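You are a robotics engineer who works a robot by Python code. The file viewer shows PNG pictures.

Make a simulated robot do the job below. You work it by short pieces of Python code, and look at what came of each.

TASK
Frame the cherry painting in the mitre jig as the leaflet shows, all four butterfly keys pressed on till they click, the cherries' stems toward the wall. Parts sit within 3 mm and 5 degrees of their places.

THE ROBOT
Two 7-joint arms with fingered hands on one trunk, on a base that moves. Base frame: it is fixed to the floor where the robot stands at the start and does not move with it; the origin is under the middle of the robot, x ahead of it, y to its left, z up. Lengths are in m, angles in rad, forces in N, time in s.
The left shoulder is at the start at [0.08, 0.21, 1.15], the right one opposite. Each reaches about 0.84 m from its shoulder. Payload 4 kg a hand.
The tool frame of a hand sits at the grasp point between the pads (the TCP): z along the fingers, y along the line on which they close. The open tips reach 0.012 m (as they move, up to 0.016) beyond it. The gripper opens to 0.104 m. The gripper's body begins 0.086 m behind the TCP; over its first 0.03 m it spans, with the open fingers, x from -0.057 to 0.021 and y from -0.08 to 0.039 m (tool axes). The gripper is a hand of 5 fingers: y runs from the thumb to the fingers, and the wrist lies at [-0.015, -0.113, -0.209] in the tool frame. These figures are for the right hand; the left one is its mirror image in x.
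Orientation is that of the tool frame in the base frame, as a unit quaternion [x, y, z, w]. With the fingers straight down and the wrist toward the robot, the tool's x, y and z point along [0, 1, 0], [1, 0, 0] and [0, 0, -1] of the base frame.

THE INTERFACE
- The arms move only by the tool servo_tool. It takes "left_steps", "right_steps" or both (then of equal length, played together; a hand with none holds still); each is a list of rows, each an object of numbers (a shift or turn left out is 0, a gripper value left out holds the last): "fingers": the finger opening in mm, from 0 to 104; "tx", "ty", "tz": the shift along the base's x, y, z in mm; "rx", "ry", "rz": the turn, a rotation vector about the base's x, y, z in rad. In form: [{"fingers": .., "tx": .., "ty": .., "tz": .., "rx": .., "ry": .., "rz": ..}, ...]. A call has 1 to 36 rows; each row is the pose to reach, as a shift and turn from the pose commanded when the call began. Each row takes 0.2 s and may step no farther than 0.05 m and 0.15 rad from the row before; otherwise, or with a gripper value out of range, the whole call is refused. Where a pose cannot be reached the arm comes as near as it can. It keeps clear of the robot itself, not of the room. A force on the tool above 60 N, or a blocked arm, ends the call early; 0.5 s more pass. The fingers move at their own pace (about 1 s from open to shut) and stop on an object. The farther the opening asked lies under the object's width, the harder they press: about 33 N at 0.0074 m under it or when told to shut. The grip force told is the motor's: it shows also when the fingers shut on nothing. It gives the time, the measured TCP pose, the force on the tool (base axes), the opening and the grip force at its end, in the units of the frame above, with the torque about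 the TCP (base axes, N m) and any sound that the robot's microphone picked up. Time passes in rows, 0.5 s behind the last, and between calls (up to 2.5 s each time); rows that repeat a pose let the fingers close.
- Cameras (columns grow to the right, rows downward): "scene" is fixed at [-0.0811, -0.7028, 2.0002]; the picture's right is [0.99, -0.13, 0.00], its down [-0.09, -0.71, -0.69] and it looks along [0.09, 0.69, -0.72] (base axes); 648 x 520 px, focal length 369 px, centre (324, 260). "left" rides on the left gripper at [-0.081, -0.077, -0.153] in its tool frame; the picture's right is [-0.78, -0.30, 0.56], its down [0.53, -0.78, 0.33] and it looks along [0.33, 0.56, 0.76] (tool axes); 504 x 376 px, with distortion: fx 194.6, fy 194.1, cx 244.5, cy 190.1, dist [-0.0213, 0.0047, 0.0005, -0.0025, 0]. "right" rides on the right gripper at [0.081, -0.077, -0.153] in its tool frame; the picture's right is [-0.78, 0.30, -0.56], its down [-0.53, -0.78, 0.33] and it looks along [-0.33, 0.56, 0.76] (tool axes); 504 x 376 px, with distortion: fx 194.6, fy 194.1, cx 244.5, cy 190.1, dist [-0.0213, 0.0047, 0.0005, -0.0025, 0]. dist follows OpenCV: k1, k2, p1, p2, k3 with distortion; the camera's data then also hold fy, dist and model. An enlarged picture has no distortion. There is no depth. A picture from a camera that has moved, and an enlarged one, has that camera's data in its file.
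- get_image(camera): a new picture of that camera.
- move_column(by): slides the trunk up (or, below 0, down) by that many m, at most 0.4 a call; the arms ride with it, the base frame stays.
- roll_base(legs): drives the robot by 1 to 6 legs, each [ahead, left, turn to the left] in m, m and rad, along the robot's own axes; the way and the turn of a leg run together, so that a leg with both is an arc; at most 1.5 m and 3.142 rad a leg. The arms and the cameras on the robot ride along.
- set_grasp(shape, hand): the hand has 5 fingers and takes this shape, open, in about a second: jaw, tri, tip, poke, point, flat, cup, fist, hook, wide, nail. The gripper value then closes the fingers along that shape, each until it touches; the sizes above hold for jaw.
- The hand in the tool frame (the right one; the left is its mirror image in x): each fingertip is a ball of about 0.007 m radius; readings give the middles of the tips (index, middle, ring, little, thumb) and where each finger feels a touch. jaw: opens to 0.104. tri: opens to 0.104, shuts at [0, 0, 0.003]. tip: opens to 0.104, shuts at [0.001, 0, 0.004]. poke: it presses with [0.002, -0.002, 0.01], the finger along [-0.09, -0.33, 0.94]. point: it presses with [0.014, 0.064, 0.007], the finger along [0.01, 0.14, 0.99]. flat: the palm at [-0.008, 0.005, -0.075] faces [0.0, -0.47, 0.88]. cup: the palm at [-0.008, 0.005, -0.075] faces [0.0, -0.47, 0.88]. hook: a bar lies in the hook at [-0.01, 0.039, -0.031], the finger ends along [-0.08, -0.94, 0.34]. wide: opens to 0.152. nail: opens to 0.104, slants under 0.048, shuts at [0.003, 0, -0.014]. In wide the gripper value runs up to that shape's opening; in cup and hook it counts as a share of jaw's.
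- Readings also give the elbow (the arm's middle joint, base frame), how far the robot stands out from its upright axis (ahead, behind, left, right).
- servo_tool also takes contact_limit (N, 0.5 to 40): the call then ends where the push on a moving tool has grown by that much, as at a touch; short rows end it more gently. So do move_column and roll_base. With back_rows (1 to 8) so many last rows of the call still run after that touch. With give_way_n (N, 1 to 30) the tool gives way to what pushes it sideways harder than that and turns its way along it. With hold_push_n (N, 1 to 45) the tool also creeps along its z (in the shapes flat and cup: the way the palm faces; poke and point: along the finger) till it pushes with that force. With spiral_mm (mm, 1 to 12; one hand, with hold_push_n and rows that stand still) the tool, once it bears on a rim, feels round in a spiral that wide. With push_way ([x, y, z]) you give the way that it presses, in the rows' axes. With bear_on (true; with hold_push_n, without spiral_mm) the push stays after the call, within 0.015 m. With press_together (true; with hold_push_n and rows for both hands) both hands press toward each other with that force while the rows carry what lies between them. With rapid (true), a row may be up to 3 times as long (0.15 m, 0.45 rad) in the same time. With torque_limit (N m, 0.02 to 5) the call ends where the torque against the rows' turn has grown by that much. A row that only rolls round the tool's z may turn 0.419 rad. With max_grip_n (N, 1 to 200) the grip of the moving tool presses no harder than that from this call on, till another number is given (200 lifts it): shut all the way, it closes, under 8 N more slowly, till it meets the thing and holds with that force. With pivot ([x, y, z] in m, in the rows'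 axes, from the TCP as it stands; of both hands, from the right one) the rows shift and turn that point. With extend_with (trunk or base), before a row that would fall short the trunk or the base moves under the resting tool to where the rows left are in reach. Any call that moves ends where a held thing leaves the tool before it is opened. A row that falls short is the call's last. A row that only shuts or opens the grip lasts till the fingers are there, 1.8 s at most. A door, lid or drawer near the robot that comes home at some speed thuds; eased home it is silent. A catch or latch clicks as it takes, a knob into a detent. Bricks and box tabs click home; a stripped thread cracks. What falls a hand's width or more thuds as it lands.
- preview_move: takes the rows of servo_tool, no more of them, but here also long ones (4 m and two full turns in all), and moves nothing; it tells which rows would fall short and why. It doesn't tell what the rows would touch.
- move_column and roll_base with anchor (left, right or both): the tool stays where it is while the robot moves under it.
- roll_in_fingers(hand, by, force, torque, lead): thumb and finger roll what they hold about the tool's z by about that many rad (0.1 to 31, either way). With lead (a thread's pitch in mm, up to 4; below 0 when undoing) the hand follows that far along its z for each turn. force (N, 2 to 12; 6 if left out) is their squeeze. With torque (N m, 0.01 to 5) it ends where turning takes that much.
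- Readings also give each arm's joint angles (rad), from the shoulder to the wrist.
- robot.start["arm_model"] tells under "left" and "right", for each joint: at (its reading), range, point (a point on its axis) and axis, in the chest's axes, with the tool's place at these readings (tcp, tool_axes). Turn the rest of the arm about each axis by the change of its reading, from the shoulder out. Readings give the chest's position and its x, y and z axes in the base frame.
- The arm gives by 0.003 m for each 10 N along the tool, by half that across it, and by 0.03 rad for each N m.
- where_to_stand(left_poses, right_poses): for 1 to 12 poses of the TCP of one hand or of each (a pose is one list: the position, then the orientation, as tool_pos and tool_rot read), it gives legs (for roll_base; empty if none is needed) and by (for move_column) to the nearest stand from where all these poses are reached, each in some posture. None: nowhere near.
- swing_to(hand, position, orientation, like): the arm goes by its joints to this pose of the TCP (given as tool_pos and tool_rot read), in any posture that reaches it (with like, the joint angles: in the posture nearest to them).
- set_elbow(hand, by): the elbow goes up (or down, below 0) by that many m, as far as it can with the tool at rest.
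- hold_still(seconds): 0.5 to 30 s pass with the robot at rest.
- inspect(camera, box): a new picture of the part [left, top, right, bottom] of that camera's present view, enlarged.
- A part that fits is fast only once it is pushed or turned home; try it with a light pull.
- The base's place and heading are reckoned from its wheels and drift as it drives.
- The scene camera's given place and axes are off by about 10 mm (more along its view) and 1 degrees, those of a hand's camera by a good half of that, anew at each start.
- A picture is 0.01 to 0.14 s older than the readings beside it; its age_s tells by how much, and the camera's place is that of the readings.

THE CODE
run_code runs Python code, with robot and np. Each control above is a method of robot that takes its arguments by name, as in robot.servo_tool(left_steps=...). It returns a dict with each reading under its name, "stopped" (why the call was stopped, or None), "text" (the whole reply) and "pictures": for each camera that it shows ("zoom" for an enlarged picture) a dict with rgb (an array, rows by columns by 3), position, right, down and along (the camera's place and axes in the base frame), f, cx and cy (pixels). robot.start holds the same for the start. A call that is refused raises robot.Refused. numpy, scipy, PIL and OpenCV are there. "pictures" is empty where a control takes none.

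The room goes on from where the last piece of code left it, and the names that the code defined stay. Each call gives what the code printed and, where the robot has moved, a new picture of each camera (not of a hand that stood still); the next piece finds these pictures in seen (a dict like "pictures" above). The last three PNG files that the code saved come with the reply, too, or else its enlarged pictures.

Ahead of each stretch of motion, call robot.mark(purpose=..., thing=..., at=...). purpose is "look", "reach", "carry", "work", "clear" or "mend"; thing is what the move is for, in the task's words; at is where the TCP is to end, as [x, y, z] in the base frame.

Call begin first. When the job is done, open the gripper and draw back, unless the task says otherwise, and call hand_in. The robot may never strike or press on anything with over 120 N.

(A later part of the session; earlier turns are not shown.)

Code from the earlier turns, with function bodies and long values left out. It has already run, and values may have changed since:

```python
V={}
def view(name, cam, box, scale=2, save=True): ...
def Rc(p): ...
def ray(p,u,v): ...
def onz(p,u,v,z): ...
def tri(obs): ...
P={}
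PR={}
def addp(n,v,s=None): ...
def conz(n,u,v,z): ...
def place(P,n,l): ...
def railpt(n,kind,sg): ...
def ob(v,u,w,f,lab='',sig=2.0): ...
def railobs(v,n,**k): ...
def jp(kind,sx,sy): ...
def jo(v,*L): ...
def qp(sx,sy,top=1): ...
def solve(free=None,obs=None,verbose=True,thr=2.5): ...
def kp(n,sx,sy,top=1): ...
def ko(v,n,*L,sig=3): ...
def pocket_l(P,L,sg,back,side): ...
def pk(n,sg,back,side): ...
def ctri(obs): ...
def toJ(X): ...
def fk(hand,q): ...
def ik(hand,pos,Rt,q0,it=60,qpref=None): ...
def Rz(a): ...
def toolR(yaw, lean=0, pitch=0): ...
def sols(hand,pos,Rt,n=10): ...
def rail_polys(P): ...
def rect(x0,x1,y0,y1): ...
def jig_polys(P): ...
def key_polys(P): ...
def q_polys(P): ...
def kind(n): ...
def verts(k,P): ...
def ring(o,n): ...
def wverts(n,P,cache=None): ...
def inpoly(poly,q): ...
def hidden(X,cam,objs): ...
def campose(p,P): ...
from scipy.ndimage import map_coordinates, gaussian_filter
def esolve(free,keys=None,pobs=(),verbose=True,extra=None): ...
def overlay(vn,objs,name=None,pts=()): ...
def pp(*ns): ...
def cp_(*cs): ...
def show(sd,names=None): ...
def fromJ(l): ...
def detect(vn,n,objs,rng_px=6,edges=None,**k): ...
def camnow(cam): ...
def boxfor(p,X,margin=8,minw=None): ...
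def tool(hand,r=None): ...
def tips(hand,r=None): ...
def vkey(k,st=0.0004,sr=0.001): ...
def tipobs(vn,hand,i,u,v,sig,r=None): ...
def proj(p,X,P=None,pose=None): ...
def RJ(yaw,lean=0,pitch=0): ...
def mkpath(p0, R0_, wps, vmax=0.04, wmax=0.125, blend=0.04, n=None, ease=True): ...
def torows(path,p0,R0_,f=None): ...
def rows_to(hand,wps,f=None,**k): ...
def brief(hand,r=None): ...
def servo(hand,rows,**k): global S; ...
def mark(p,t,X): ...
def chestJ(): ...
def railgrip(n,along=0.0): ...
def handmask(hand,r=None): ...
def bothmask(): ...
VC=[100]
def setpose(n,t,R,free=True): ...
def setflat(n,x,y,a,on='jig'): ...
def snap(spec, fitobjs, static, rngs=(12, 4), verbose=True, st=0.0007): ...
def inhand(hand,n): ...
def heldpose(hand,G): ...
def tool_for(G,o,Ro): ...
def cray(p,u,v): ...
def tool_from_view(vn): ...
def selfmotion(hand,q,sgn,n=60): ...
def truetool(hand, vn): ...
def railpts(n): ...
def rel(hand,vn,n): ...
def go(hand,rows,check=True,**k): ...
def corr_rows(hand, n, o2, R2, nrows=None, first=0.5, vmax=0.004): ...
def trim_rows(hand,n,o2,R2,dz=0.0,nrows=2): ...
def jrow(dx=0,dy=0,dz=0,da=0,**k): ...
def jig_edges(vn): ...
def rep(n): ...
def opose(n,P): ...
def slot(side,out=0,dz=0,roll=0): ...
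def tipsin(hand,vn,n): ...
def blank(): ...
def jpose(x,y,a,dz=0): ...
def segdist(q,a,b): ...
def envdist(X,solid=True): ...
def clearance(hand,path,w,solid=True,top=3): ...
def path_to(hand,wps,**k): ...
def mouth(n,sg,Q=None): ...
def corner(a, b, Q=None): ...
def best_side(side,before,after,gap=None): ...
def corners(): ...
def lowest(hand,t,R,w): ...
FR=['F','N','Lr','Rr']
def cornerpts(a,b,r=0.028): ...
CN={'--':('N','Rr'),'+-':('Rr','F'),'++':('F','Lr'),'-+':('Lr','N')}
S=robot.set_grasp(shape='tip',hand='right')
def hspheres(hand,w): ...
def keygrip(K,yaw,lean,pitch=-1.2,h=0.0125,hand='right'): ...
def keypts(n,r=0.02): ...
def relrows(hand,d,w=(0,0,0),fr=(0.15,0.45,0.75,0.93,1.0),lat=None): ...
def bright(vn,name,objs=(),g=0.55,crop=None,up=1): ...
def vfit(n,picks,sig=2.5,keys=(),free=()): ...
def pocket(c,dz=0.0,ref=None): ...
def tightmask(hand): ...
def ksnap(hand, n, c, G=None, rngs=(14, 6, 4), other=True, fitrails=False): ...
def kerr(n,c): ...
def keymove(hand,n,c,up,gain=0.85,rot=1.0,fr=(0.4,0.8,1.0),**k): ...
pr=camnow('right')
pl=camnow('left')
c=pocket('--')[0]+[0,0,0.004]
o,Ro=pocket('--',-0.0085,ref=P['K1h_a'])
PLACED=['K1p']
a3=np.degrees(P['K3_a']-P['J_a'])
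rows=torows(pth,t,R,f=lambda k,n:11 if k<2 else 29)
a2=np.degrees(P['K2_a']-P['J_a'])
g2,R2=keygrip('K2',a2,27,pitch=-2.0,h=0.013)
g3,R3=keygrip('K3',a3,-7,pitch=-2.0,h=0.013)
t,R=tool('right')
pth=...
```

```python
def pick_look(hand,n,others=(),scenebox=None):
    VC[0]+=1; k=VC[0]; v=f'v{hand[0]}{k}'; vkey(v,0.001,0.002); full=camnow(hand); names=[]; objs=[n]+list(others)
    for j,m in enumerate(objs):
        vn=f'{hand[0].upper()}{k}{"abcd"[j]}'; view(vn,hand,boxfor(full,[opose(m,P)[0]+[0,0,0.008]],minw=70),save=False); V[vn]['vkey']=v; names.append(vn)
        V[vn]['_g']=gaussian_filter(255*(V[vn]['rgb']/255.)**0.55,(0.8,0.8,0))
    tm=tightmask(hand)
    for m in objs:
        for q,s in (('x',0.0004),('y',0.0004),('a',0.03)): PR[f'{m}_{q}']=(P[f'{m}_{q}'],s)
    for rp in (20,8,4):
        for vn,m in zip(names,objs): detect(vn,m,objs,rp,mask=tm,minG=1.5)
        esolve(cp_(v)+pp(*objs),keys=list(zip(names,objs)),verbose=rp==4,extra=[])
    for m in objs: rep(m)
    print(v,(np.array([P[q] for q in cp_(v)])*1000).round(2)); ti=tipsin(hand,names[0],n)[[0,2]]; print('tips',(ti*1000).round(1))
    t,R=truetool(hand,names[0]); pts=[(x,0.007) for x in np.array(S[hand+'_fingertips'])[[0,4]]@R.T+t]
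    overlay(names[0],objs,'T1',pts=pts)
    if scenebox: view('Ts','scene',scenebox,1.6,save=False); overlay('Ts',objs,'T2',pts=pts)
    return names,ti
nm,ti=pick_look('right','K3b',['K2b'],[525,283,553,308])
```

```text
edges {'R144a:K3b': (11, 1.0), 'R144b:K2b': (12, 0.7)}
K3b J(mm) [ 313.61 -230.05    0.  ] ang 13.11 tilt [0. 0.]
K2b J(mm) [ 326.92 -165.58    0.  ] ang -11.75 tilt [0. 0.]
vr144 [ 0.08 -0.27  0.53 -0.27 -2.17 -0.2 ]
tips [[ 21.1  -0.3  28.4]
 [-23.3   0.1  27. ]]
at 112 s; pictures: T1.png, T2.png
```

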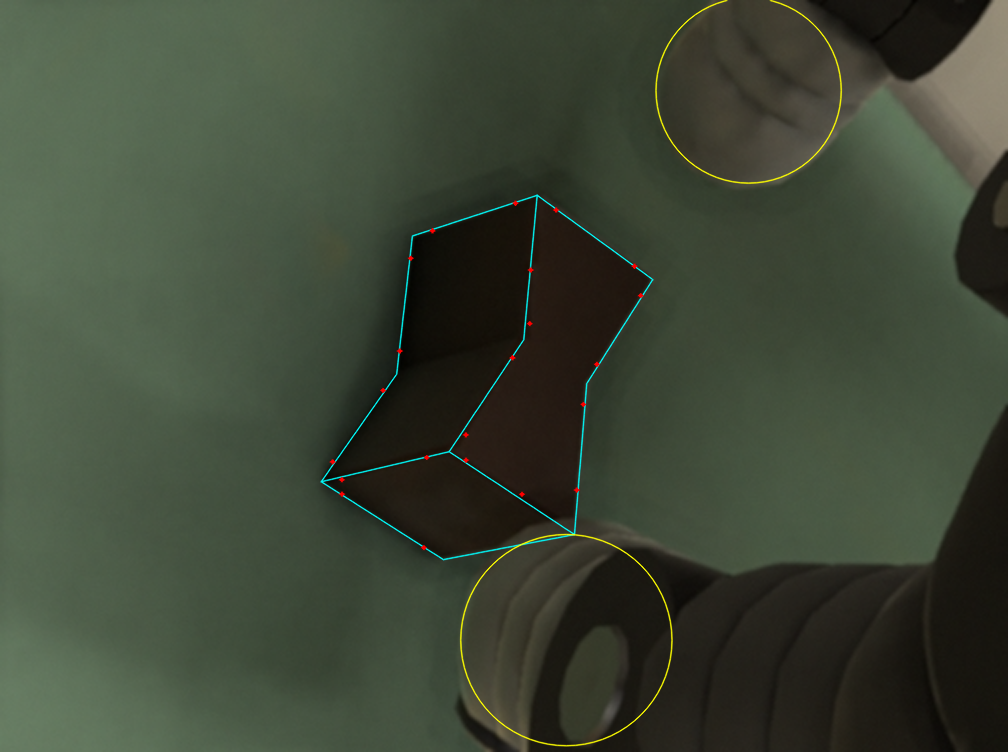

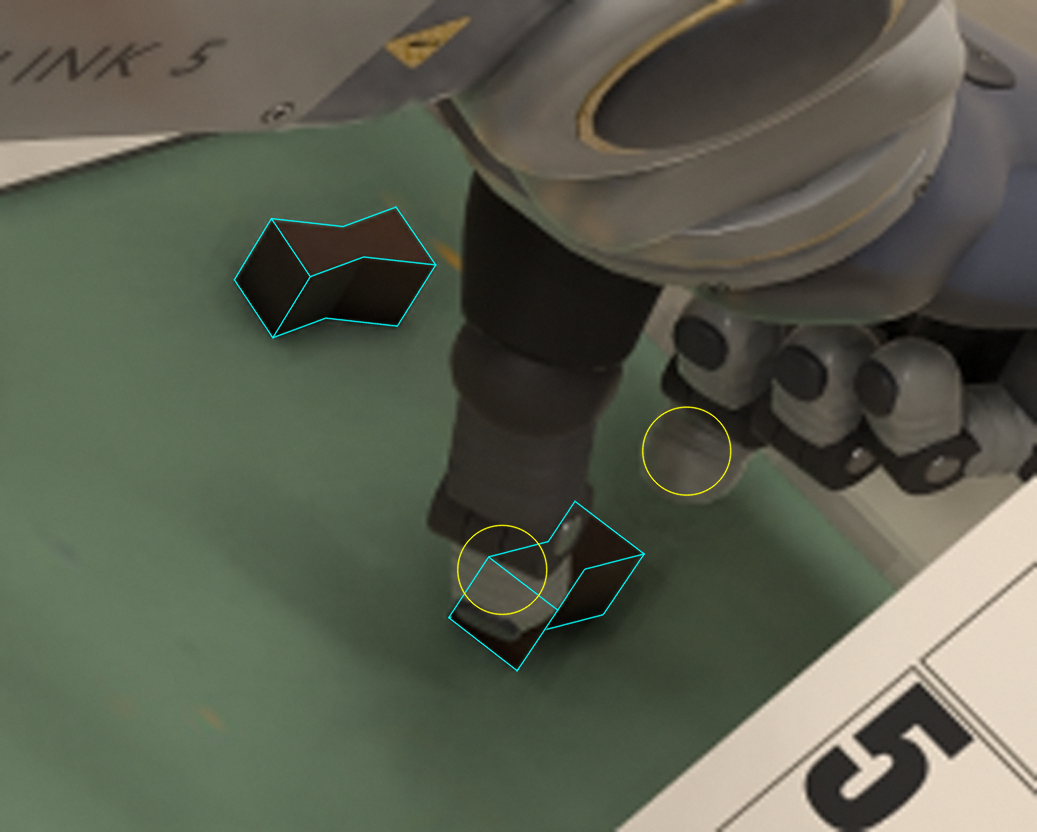

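```python
o,Ro=opose('K3b',P)
servo('right',relrows('right',Ro@[0.001,0.0003,-0.0145]),contact_limit=4)
nm,ti=pick_look('right','K3b',['K2b'],[525,283,553,308])
```

```text
right stop: None | J [ 0.3142 -0.2289  0.0179] yaw 12.85 z [ 0.066 -0.112 -0.991] F [-0.2, 0.0, 0.2] M [-0.05, 0.01, 0.02] w 0.0252 gf 0.0 t 113.3
    right_fingertips: [[0.0, 0.0213, 0.0043], [-0.0083, -0.003, -0.0474], [-0.0254, -0.0064, -0.0561], [-0.0357, -0.008, -0.0623], [0.0003, -0.0232, 0.004]]
    right_joint angles: [-0.12, 0.794, 0.354, 0.531, -0.115, -0.613, -0.412]
    right_elbow: [0.5036, 0.0522, 1.0841]
    right joints allow a turn about the tool's z of: [0.873, -0.524]
edges {'R145a:K3b': (11, 0.7), 'R145b:K2b': (12, 0.7)}
K3b J(mm) [ 313.57 -230.04    0.  ] ang 12.34 tilt [0. 0.]
K2b J(mm) [ 327.01 -165.52    0.  ] ang -11.83 tilt [0. 0.]
vr145 [-0.14 -0.56 -0.2   0.16 -1.68 -0.11]
tips [[ 23.1  -0.   15.4]
 [-21.4  -0.   14. ]]
at 113 s; pictures: scene, right, T1.png, T2.png
```

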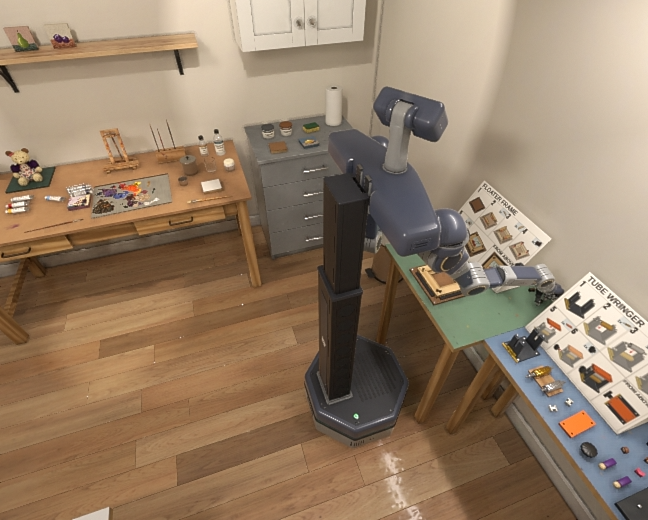

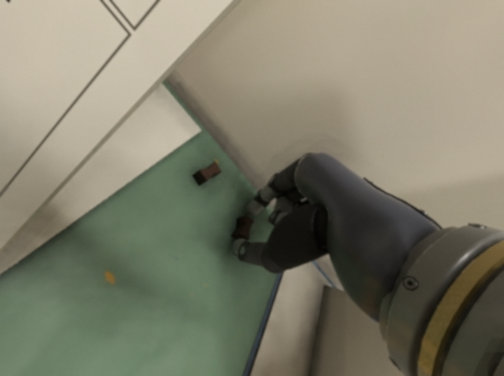

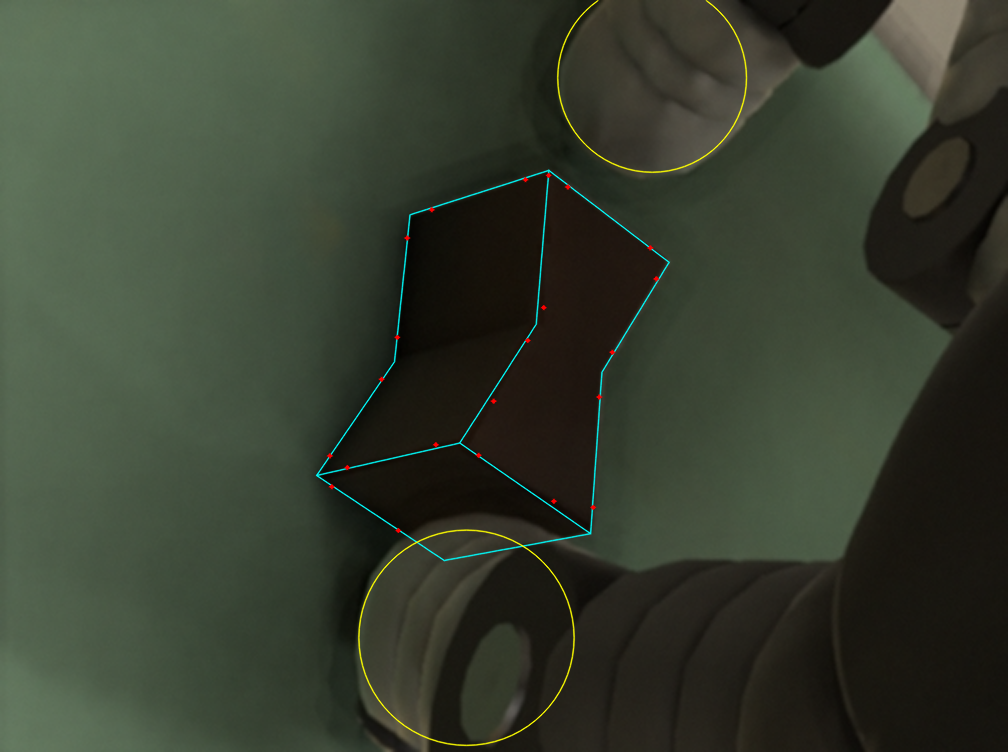

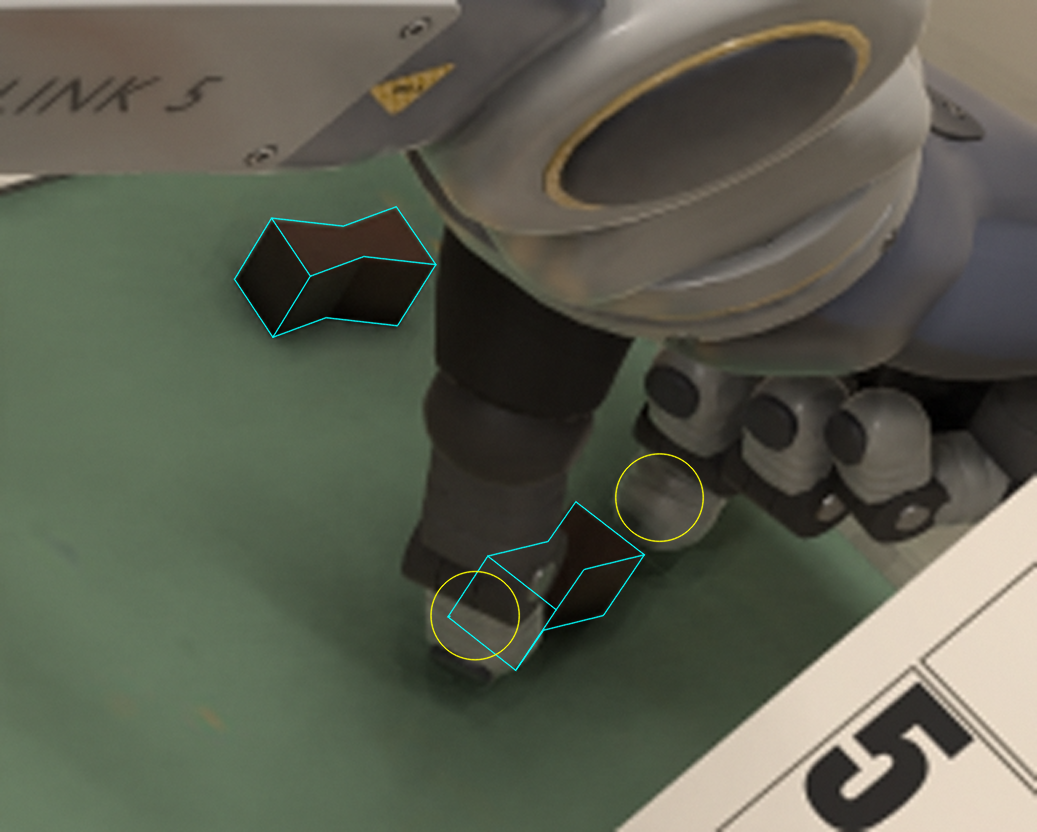

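```python
d=Ro@[-0.4,0,-2.0]; row=dict(tx=float(d[0]),ty=float(d[1]),tz=float(d[2]))
servo('right',[dict(row),dict(row),dict(row,fingers=0)],max_grip_n=6)
pr=camnow('right'); c=opose('K3b',P)[0]+[0,0,0.008]
VC[0]+=1; v=f'vr{VC[0]}'; vkey(v,0.001,0.002)
view('Ka','right',boxfor(pr,[c],minw=52),save=False); view('Kc','right',boxfor(pr,[opose('K2b',P)[0]+[0,0,0.008]],minw=70),save=False); V['Ka']['vkey']=V['Kc']['vkey']=v
V['Kc']['_g']=gaussian_filter(255*(V['Kc']['rgb']/255.)**0.55,(0.8,0.8,0))
for rp in (15,5): detect('Kc','K2b',['K2b'],rp); esolve(cp_(v),keys=[('Kc','K2b')],verbose=False,extra=[])
view('Kb','scene',[529,292,547,306],1.6,save=False)
print(tipsin('right','Ka','K3b')[[0,2]])
bright('Ka','T1'); bright('Kb','T2',['K3b'])
```

```text
right stop: None | J [ 0.3158 -0.2293  0.0158] yaw 12.95 z [ 0.066 -0.109 -0.992] F [0.1, -0.6, -0.6] M [-0.01, -0.02, 0.01] w 0.0179 gf 6.1 t 114.9
    right_fingertips: [[-0.0002, 0.0147, 0.0042], [-0.008, -0.0032, -0.0518], [-0.0253, -0.0068, -0.0598], [-0.0356, -0.0085, -0.0653], [0.0001, -0.0168, 0.0028]]
    right_touch: [[-0.0007, 0.012, 0.004], -, -, -, [0.0001, -0.0103, 0.0033]]
    right_joint angles: [-0.117, 0.794, 0.354, 0.52, -0.112, -0.604, -0.417]
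    right_elbow: [0.5045, 0.0512, 1.0882]
    right joints allow a turn about the tool's z of: [0.873, -0.524]
[[ 0.0165 -0.0013  0.0122]
 [-0.0151 -0.0011  0.0124]]
at 115 s; pictures: scene, right, T1.png, T2.png
```

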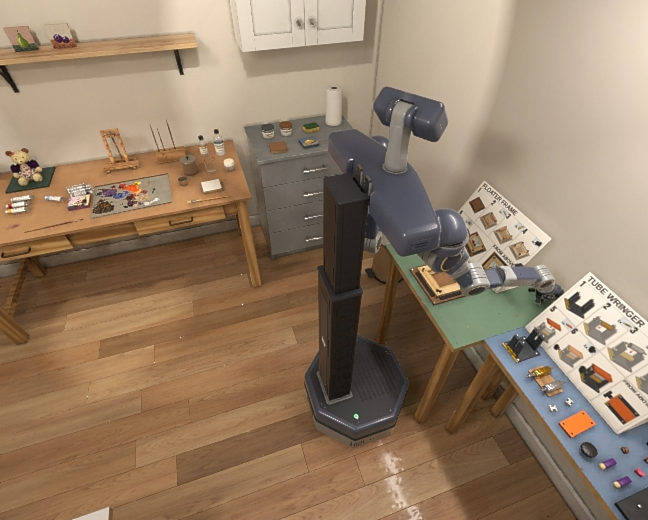

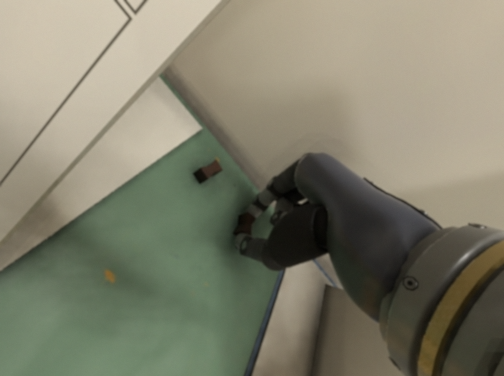

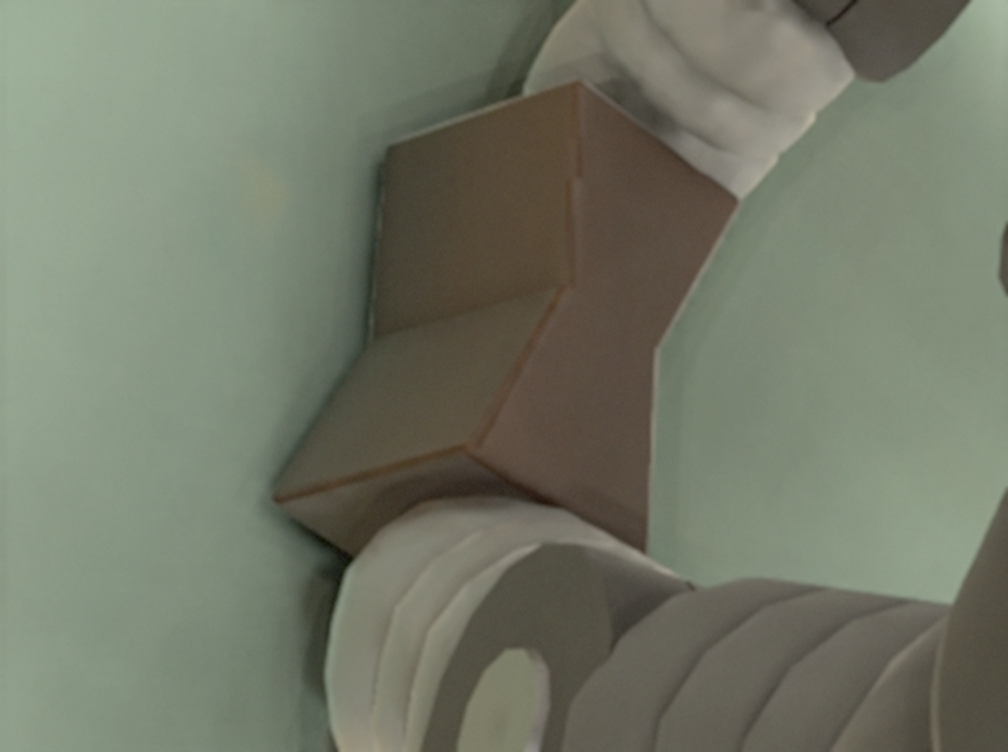

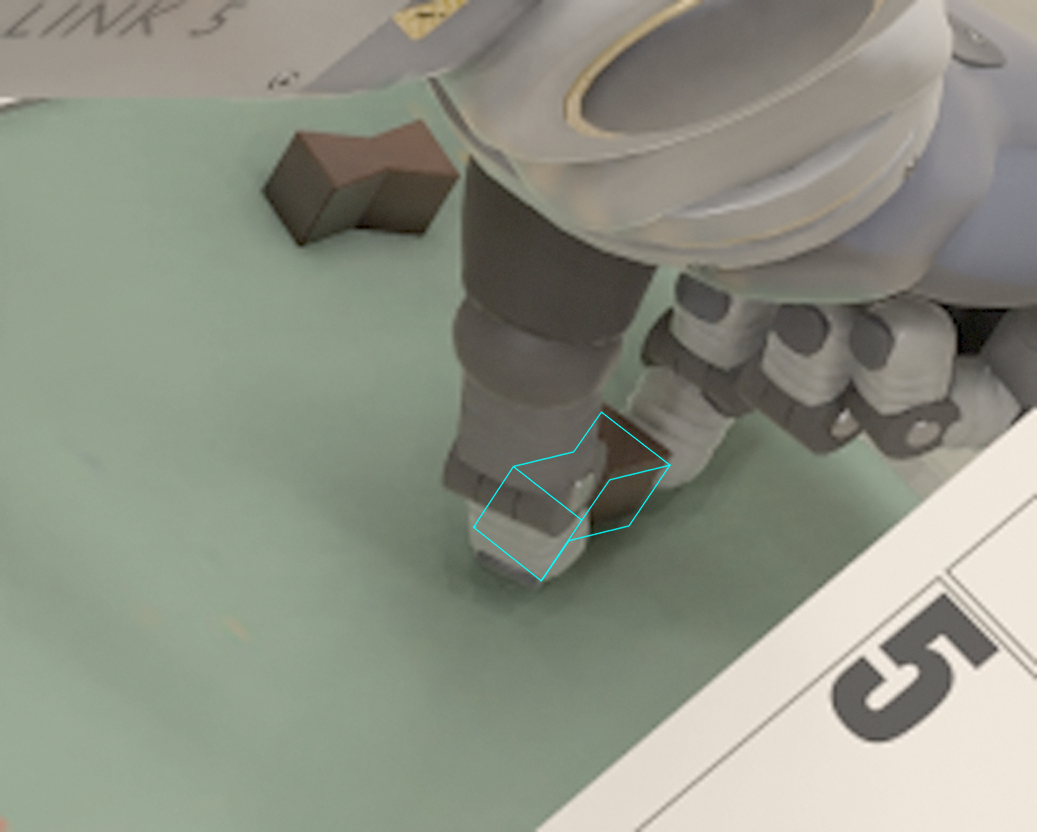

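```python
setpose('K3h',*opose('K3b',P)); PR['K3h_z']=(0.0002,0.0004); PR['K3h_rx']=(0,0.1); PR['K3h_ry']=(0,0.1)
vfit('K3h',{'Ka':{3:(581,82),2:(740,200),4:(567,287),1:(657,349),5:(469,448),9:(386,148),10:(369,340),11:(273,499)}})
G=rel('right','Ka','K3h'); print(G[0],tipsin('right','Ka','K3h')[[0,2]])
specF=[('left',[235,20,405,160]),('scene',wverts('J',P))]+[('left',cornerpts(*c)) for c in CN.values()]
nm=snap(specF,FR+['K1p'],['J'],st=0.001,rngs=(8,4,3)); corners(); kerr('K1p','--')
overlay(nm[0],FR+['K1p'],'T1'); overlay(nm[2],FR+['K1p'],'T2')
```

```text
K3h J(mm) [ 315.5  -229.59    0.07] ang 13.58 tilt [0.28 0.83]
res [('3', [-3.0, -3.0]), ('2', [1.0, 1.0]), ('4', [0.0, -0.0]), ('1', [-1.0, 1.0]), ('5', [2.0, 0.0]), ('9', [0.0, -3.0]), ('10', [2.0, 4.0]), ('11', [-1.0, -0.0])] sd [0.34, 0.17, 6.8, 0.37, 8.76, 7.5]
[ 0.0027 -0.0002  0.0155] [[ 0.0143 -0.0016  0.0124]
 [-0.0172 -0.0007  0.012 ]]
edges {'L147a:F': (12, 0.4), 'L147a:N': (12, 0.3), 'L147a:Lr': (13, 0.4), 'L147a:Rr': (10, 0.3), 'L147a:K1p': (6, 0.2), 'L147a:J': (10, 0.9), 'S147b:F': (1, 1.8), 'S147b:N': (12, 0.8), 'S147b:Lr': (6, 0.3), 'S147b:Rr': (7, 0.3), 'S147b:K1p': (6, 0.2), 'S147b:J': (7, 0.9), 'L147c:N': (9, 0.5), 'L147c:Rr': (7, 0.6), 'L147c:K1p': (9, 0.4), 'L147c:J': (3, 0.4), 'L147d:F': (9, 0.3), 'L147d:Rr': (9, 0.7), 'L147d:J': (1, 0.7), 'L147e:F': (10, 0.4), 'L147e:Lr': (10, 0.5), 'L147e:J': (5, 1.4), 'L147f:N': (10, 0.3), 'L147f:Lr': (10, 0.3), 'L147f:J': (4, 1.0)}
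F J(mm) [82.62 -0.03 12.2 ] ang 89.75 tilt [0. 0.] sd [0.11, 0.14, 1.41]
N J(mm) [-82.66  -0.12  12.2 ] ang -90.04 tilt [0. 0.] sd [0.07, 0.09, 0.89]
Lr J(mm) [ 0.09 82.95 12.2 ] ang 179.70 tilt [0. 0.] sd [0.11, 0.08, 1.12]
Rr J(mm) [  0.28 -82.6   12.2 ] ang -0.07 tilt [0. 0.] sd [0.13, 0.1, 1.58]
K1p J(mm) [-64.32 -64.47  21.45] ang -43.96 tilt [1.42 0.24] sd [0.21, 0.33, 9.0, 0.18, 16.58, 9.79]
vl147 [-0.32 -0.22  0.22  0.83 -0.55 -0.51]
shear,gap {('N', 'Rr'): (-0.44, 0.73), ('Rr', 'F'): (-0.49, 0.3), ('F', 'Lr'): (-0.25, 0.79), ('Lr', 'N'): (-0.57, 1.19)}
key vs pocket: along 0.01 across 0.01 up -9.54 | roll 1.4 pitch 0.2 yaw 0.4 | in J [ 0.02  0.   -9.54]
at 115 s; pictures: T1.png, T2.png
```

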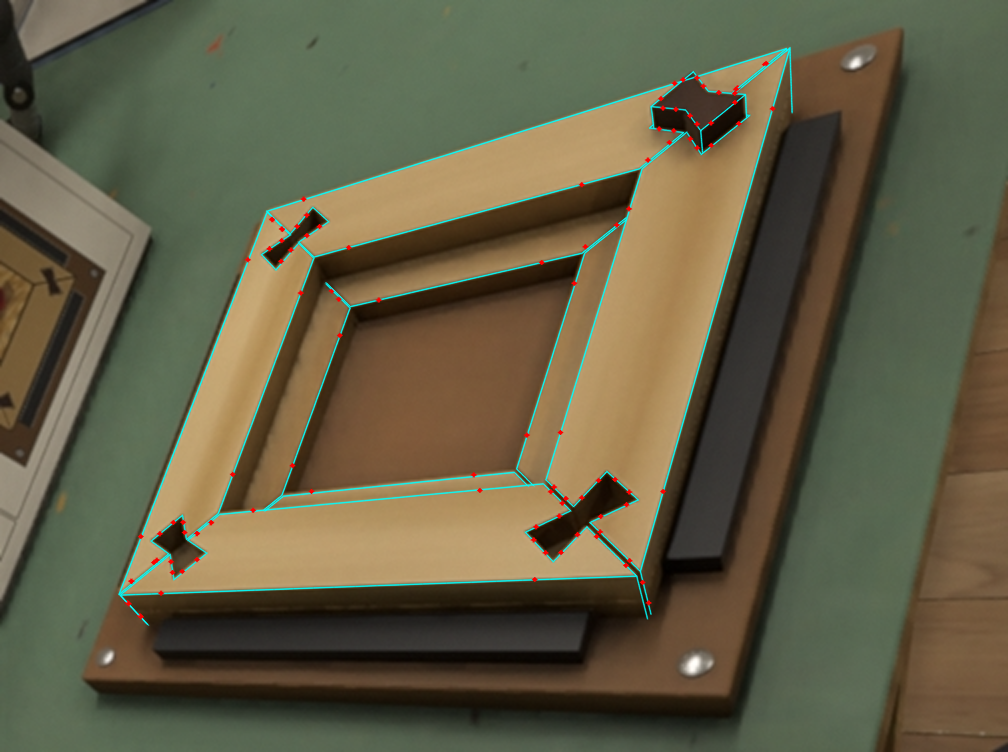

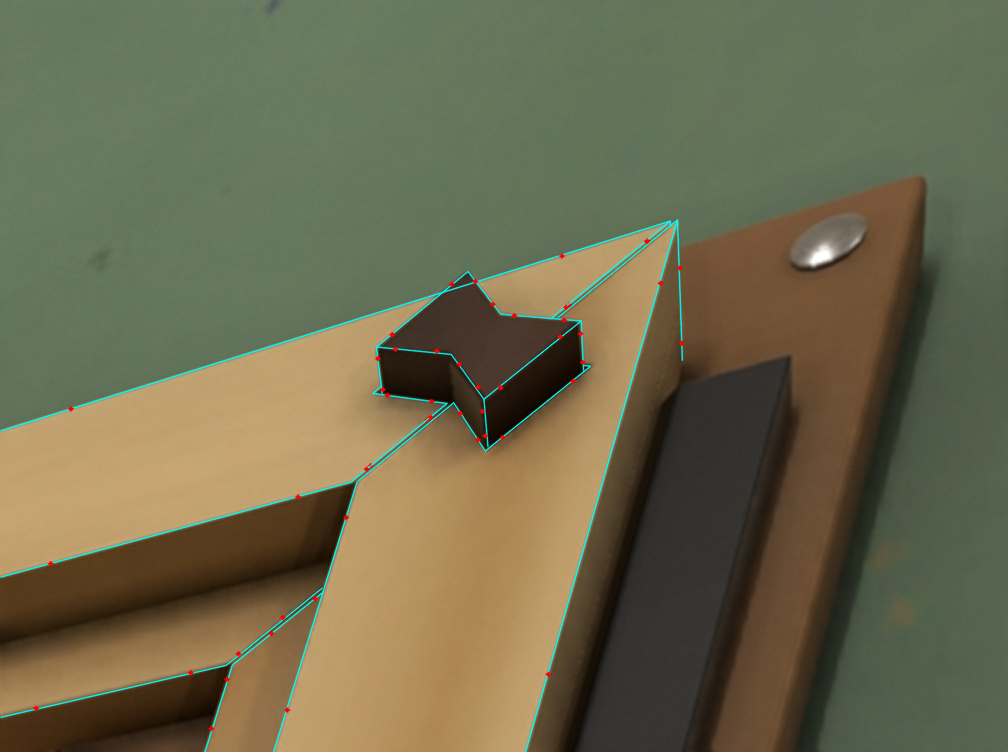

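```python
tp,Rp=tool_for(G,*pocket('-+',0.003,ref=P['J_a']+np.radians(45))); t,R=tool('right')
pth=path_to('right',[(t+[0,0,0.028],R),(fromJ((0.17,-0.21,0.062)),R),(tp+[0,0,0.016],Rp),(tp,Rp)],blend=0.015,vmax=0.03)
print(len(pth),clearance('right',pth,21),[tuple(toJ(p_+R_@G[0]).round(3)) for p_,R_ in pth[-10:]])
mark('carry','second butterfly key to the near left corner',tp)
r=go('right',torows(pth,t,R))
setpose('K3h',*heldpose('right',G)); nm=ksnap('right','K3h','-+',G)
```

```text
21 [(25.2, 'leaf2', 'flange', 0), (30.7, 'wall', 'iPIP', 0), (32.9, 'leaf1', 'cam', 0)] [(np.float64(0.077), np.float64(-0.101), np.float64(0.048)), (np.float64(0.059), np.float64(-0.079), np.float64(0.048)), (np.float64(0.04), np.float64(-0.057), np.float64(0.048)), (np.float64(0.022), np.float64(-0.036), np.float64(0.049)), (np.float64(0.003), np.float64(-0.014), np.float64(0.049)), (np.float64(-0.016), np.float64(0.008), np.float64(0.049)), (np.float64(-0.034), np.float64(0.029), np.float64(0.05)), (np.float64(-0.053), np.float64(0.051), np.float64(0.05)), (np.float64(-0.064), np.float64(0.065), np.float64(0.043)), (np.float64(-0.064), np.float64(0.065), np.float64(0.034))]
right stop: None | J [-0.0687  0.0639  0.05  ] yaw 44.96 z [ 0.128 -0.06  -0.99 ] F [-0.7, 0.0, 0.1] M [0.0, -0.03, 0.03] w 0.0174 gf 5.8 t 119.6
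    right_fingertips: [[-0.0002, 0.0147, 0.0042], [-0.009, -0.0026, -0.0585], [-0.0249, -0.0049, -0.0668], [-0.0376, -0.0042, -0.0704], [0.0001, -0.0168, 0.0028]]
    right_touch: [[-0.0006, 0.011, 0.0046], -, -, -, [0.0, -0.0111, 0.0036]]
    right_joint angles: [-0.906, -0.009, -0.147, 1.663, -0.323, -1.019, 0.305]
    right_elbow: [0.3081, -0.0426, 1.0108]
    right joints allow a turn about the tool's z of: [2.793, -3.491]
edges {'R148a:K3h': (11, 1.3), 'L148a:K3h': (10, 1.3)}
K3h J(mm) [-68.07  65.29  35.8 ] ang 45.35 tilt [1.   0.57]
key vs pocket: along -2.11 across 3.00 up 4.81 | roll 1.0 pitch 0.6 yaw -0.4 | in J [-3.62  0.58  4.81]
sd [0.11, 0.09, 5.34, 0.08, 7.32, 6.07]
at 120 s; pictures: scene, right, T1.png, T2.png
```

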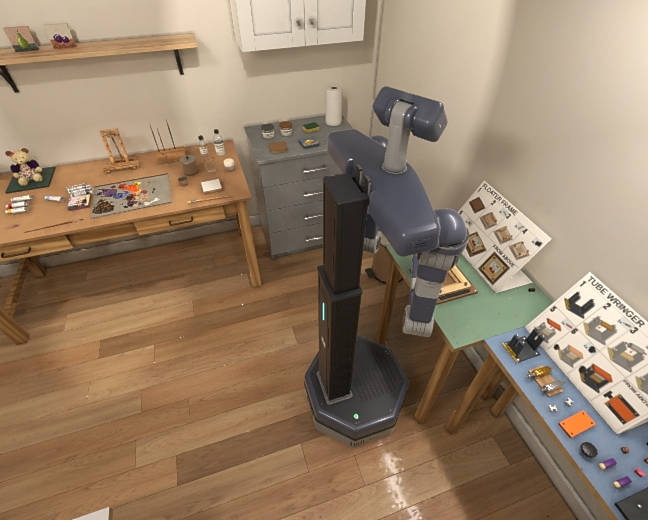

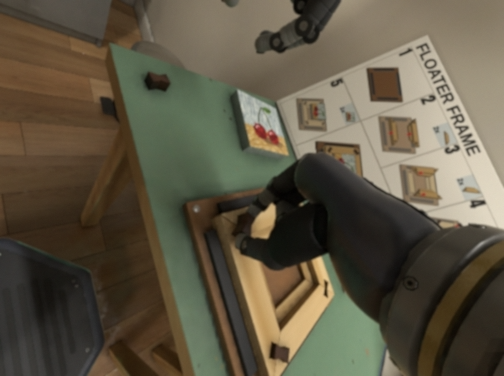

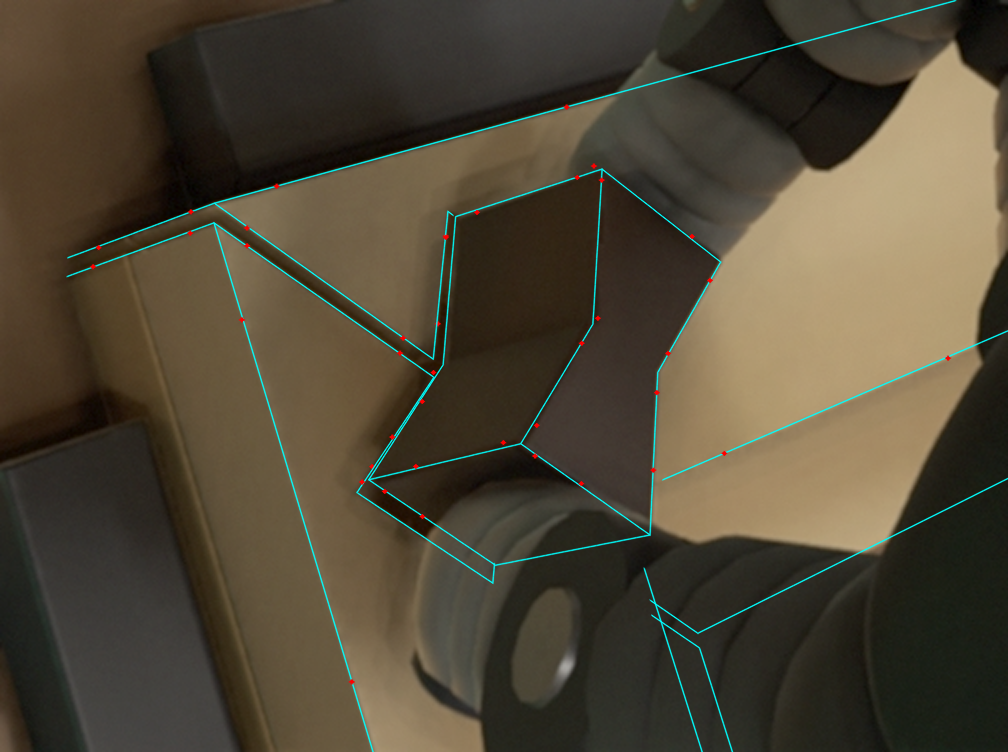

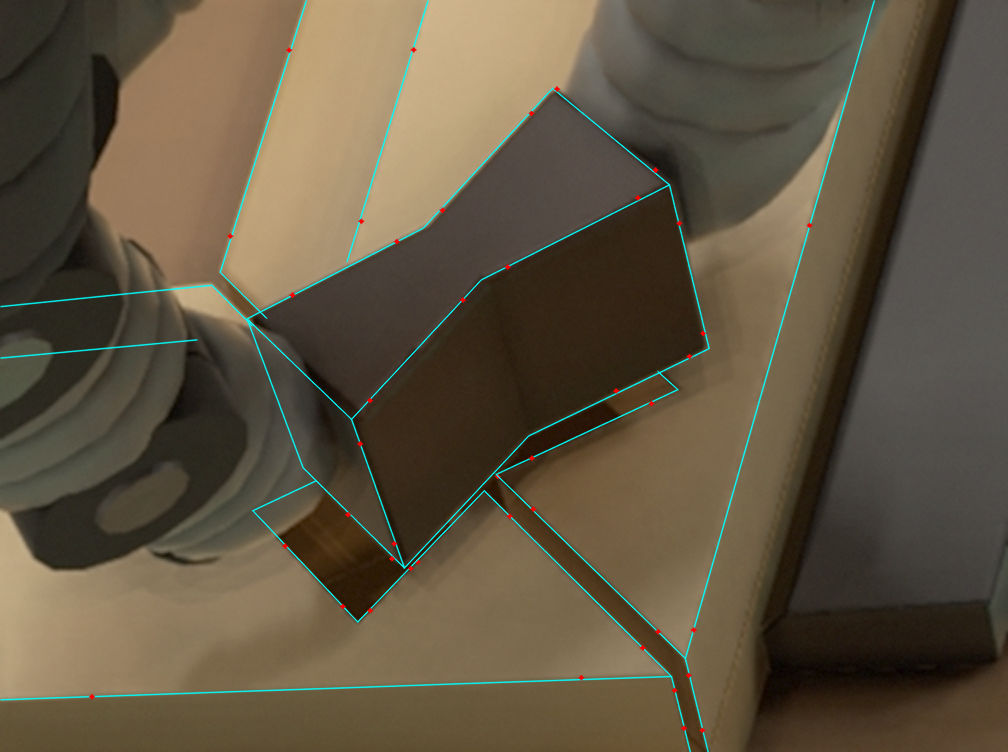

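```python
G=rel('right',nm[0],'K3h'); print(G[0],tipsin('right',nm[0],'K3h')[[0,2]])
keymove('right','K3h','-+',1.0,gain=0.8,rot=0.6)
setpose('K3h',*heldpose('right',G)); nm=ksnap('right','K3h','-+',G)
```

```text
[ 0.0035 -0.0008  0.0146] [[ 0.0149 -0.0022  0.0117]
 [-0.0166 -0.0015  0.0113]]
cmd J [ 2.74 -0.42 -3.81] [-0.04 -0.69  0.23]
right stop: None | J [-0.0642  0.0638  0.0464] yaw 45.32 z [ 0.137 -0.062 -0.989] F [0.0, -0.5, -1.1] M [0.0, 0.01, -0.01] w 0.0174 gf 6.2 t 120.7
    right_fingertips: [[-0.0002, 0.0147, 0.0042], [-0.009, -0.0026, -0.0585], [-0.0249, -0.0049, -0.0668], [-0.0376, -0.0042, -0.0704], [0.0001, -0.0168, 0.0028]]
    right_touch: [[-0.0003, 0.0108, 0.0041], -, -, -, [0.0003, -0.0108, 0.0031]]
    right_joint angles: [-0.902, -0.009, -0.145, 1.646, -0.333, -0.998, 0.3]
    right_elbow: [0.3042, -0.0409, 1.0085]
    right joints allow a turn about the tool's z of: [2.793, -3.491]
edges {'R149a:K3h': (11, 0.9), 'L149a:K3h': (11, 0.7)}
K3h J(mm) [-64.74  64.98  31.06] ang 45.65 tilt [2.3  0.22]
key vs pocket: along -0.01 across 0.40 up 0.07 | roll 2.3 pitch 0.2 yaw -0.1 | in J [-0.29  0.27  0.07]
sd [0.08, 0.06, 4.34, 0.07, 6.04, 4.57]
at 121 s; pictures: scene, right, T1.png, T2.png
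```

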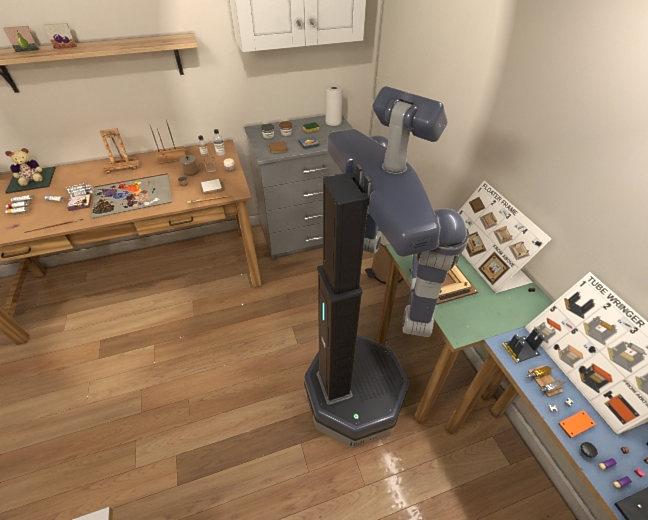

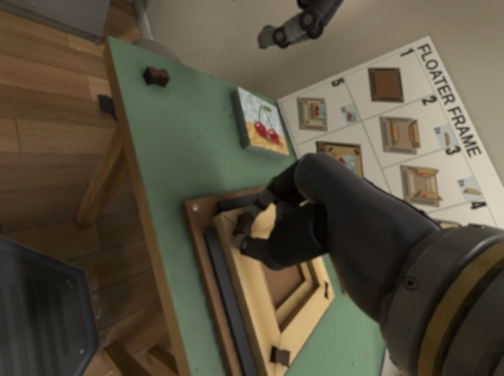

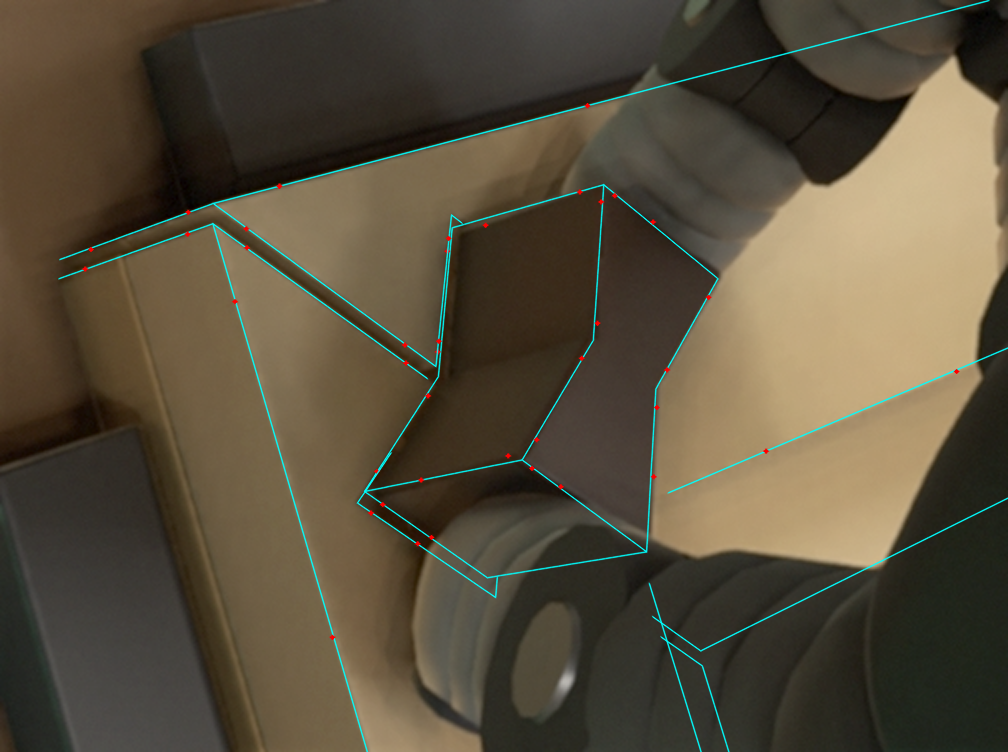

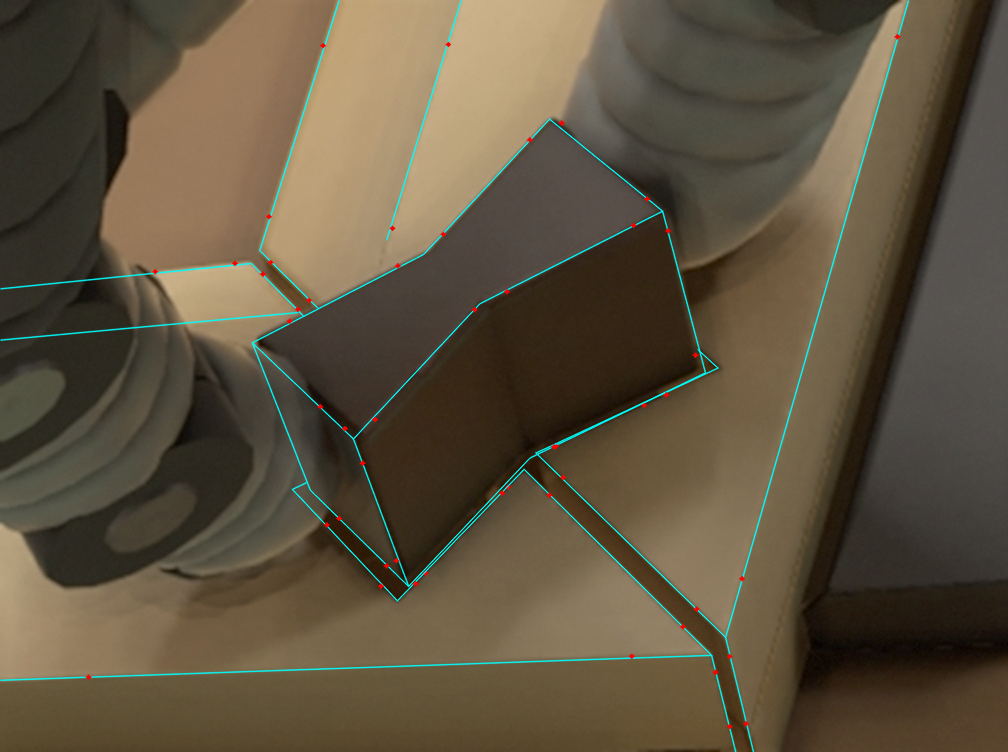

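```python
KTOP=ring(0,6)+[(i,i+6) for i in (0,2,3,5)]
def krefit(hand,n,c,names,G,rngs=(8,4),tilt=0.012):
    t,R=truetool(hand,names[0]); setpose(n,t+R@G[0],R@G[1]); print('from grip:',end=' '); kerr(n,c)
    PR[n+'_rx']=(P[n+'_rx'],tilt); PR[n+'_ry']=(P[n+'_ry'],tilt); ks=[(vn,n) for vn in names if vn[-1]=='a']; tm=tightmask(hand); objs=[n,'J']+FR+PLACED
    for rp in rngs:
        for vn,_ in ks: detect(vn,n,objs,rp,edges=KTOP,mask=tm,minG=1.2)
        sd=esolve(pp(n),keys=ks,verbose=False,extra=[])
    e=kerr(n,c); bright(names[0],'T1',[n]+list(CN[c]),g=0.6)
    if len(names)>2: bright(names[2],'T2',[n]+list(CN[c]),g=0.6)
    return e
krefit('right','K3h','-+',nm,G); bright(nm[2],'T3',g=0.5)
```

```text
from grip: key vs pocket: along 0.02 across -0.10 up 0.15 | roll 0.3 pitch 0.4 yaw -0.1 | in J [ 0.08 -0.06  0.15]
key vs pocket: along -0.03 across -0.03 up 0.24 | roll 0.2 pitch 0.3 yaw -0.3 | in J [-0.   -0.04  0.24]
at 121 s; pictures: T1.png, T2.png, T3.png
```

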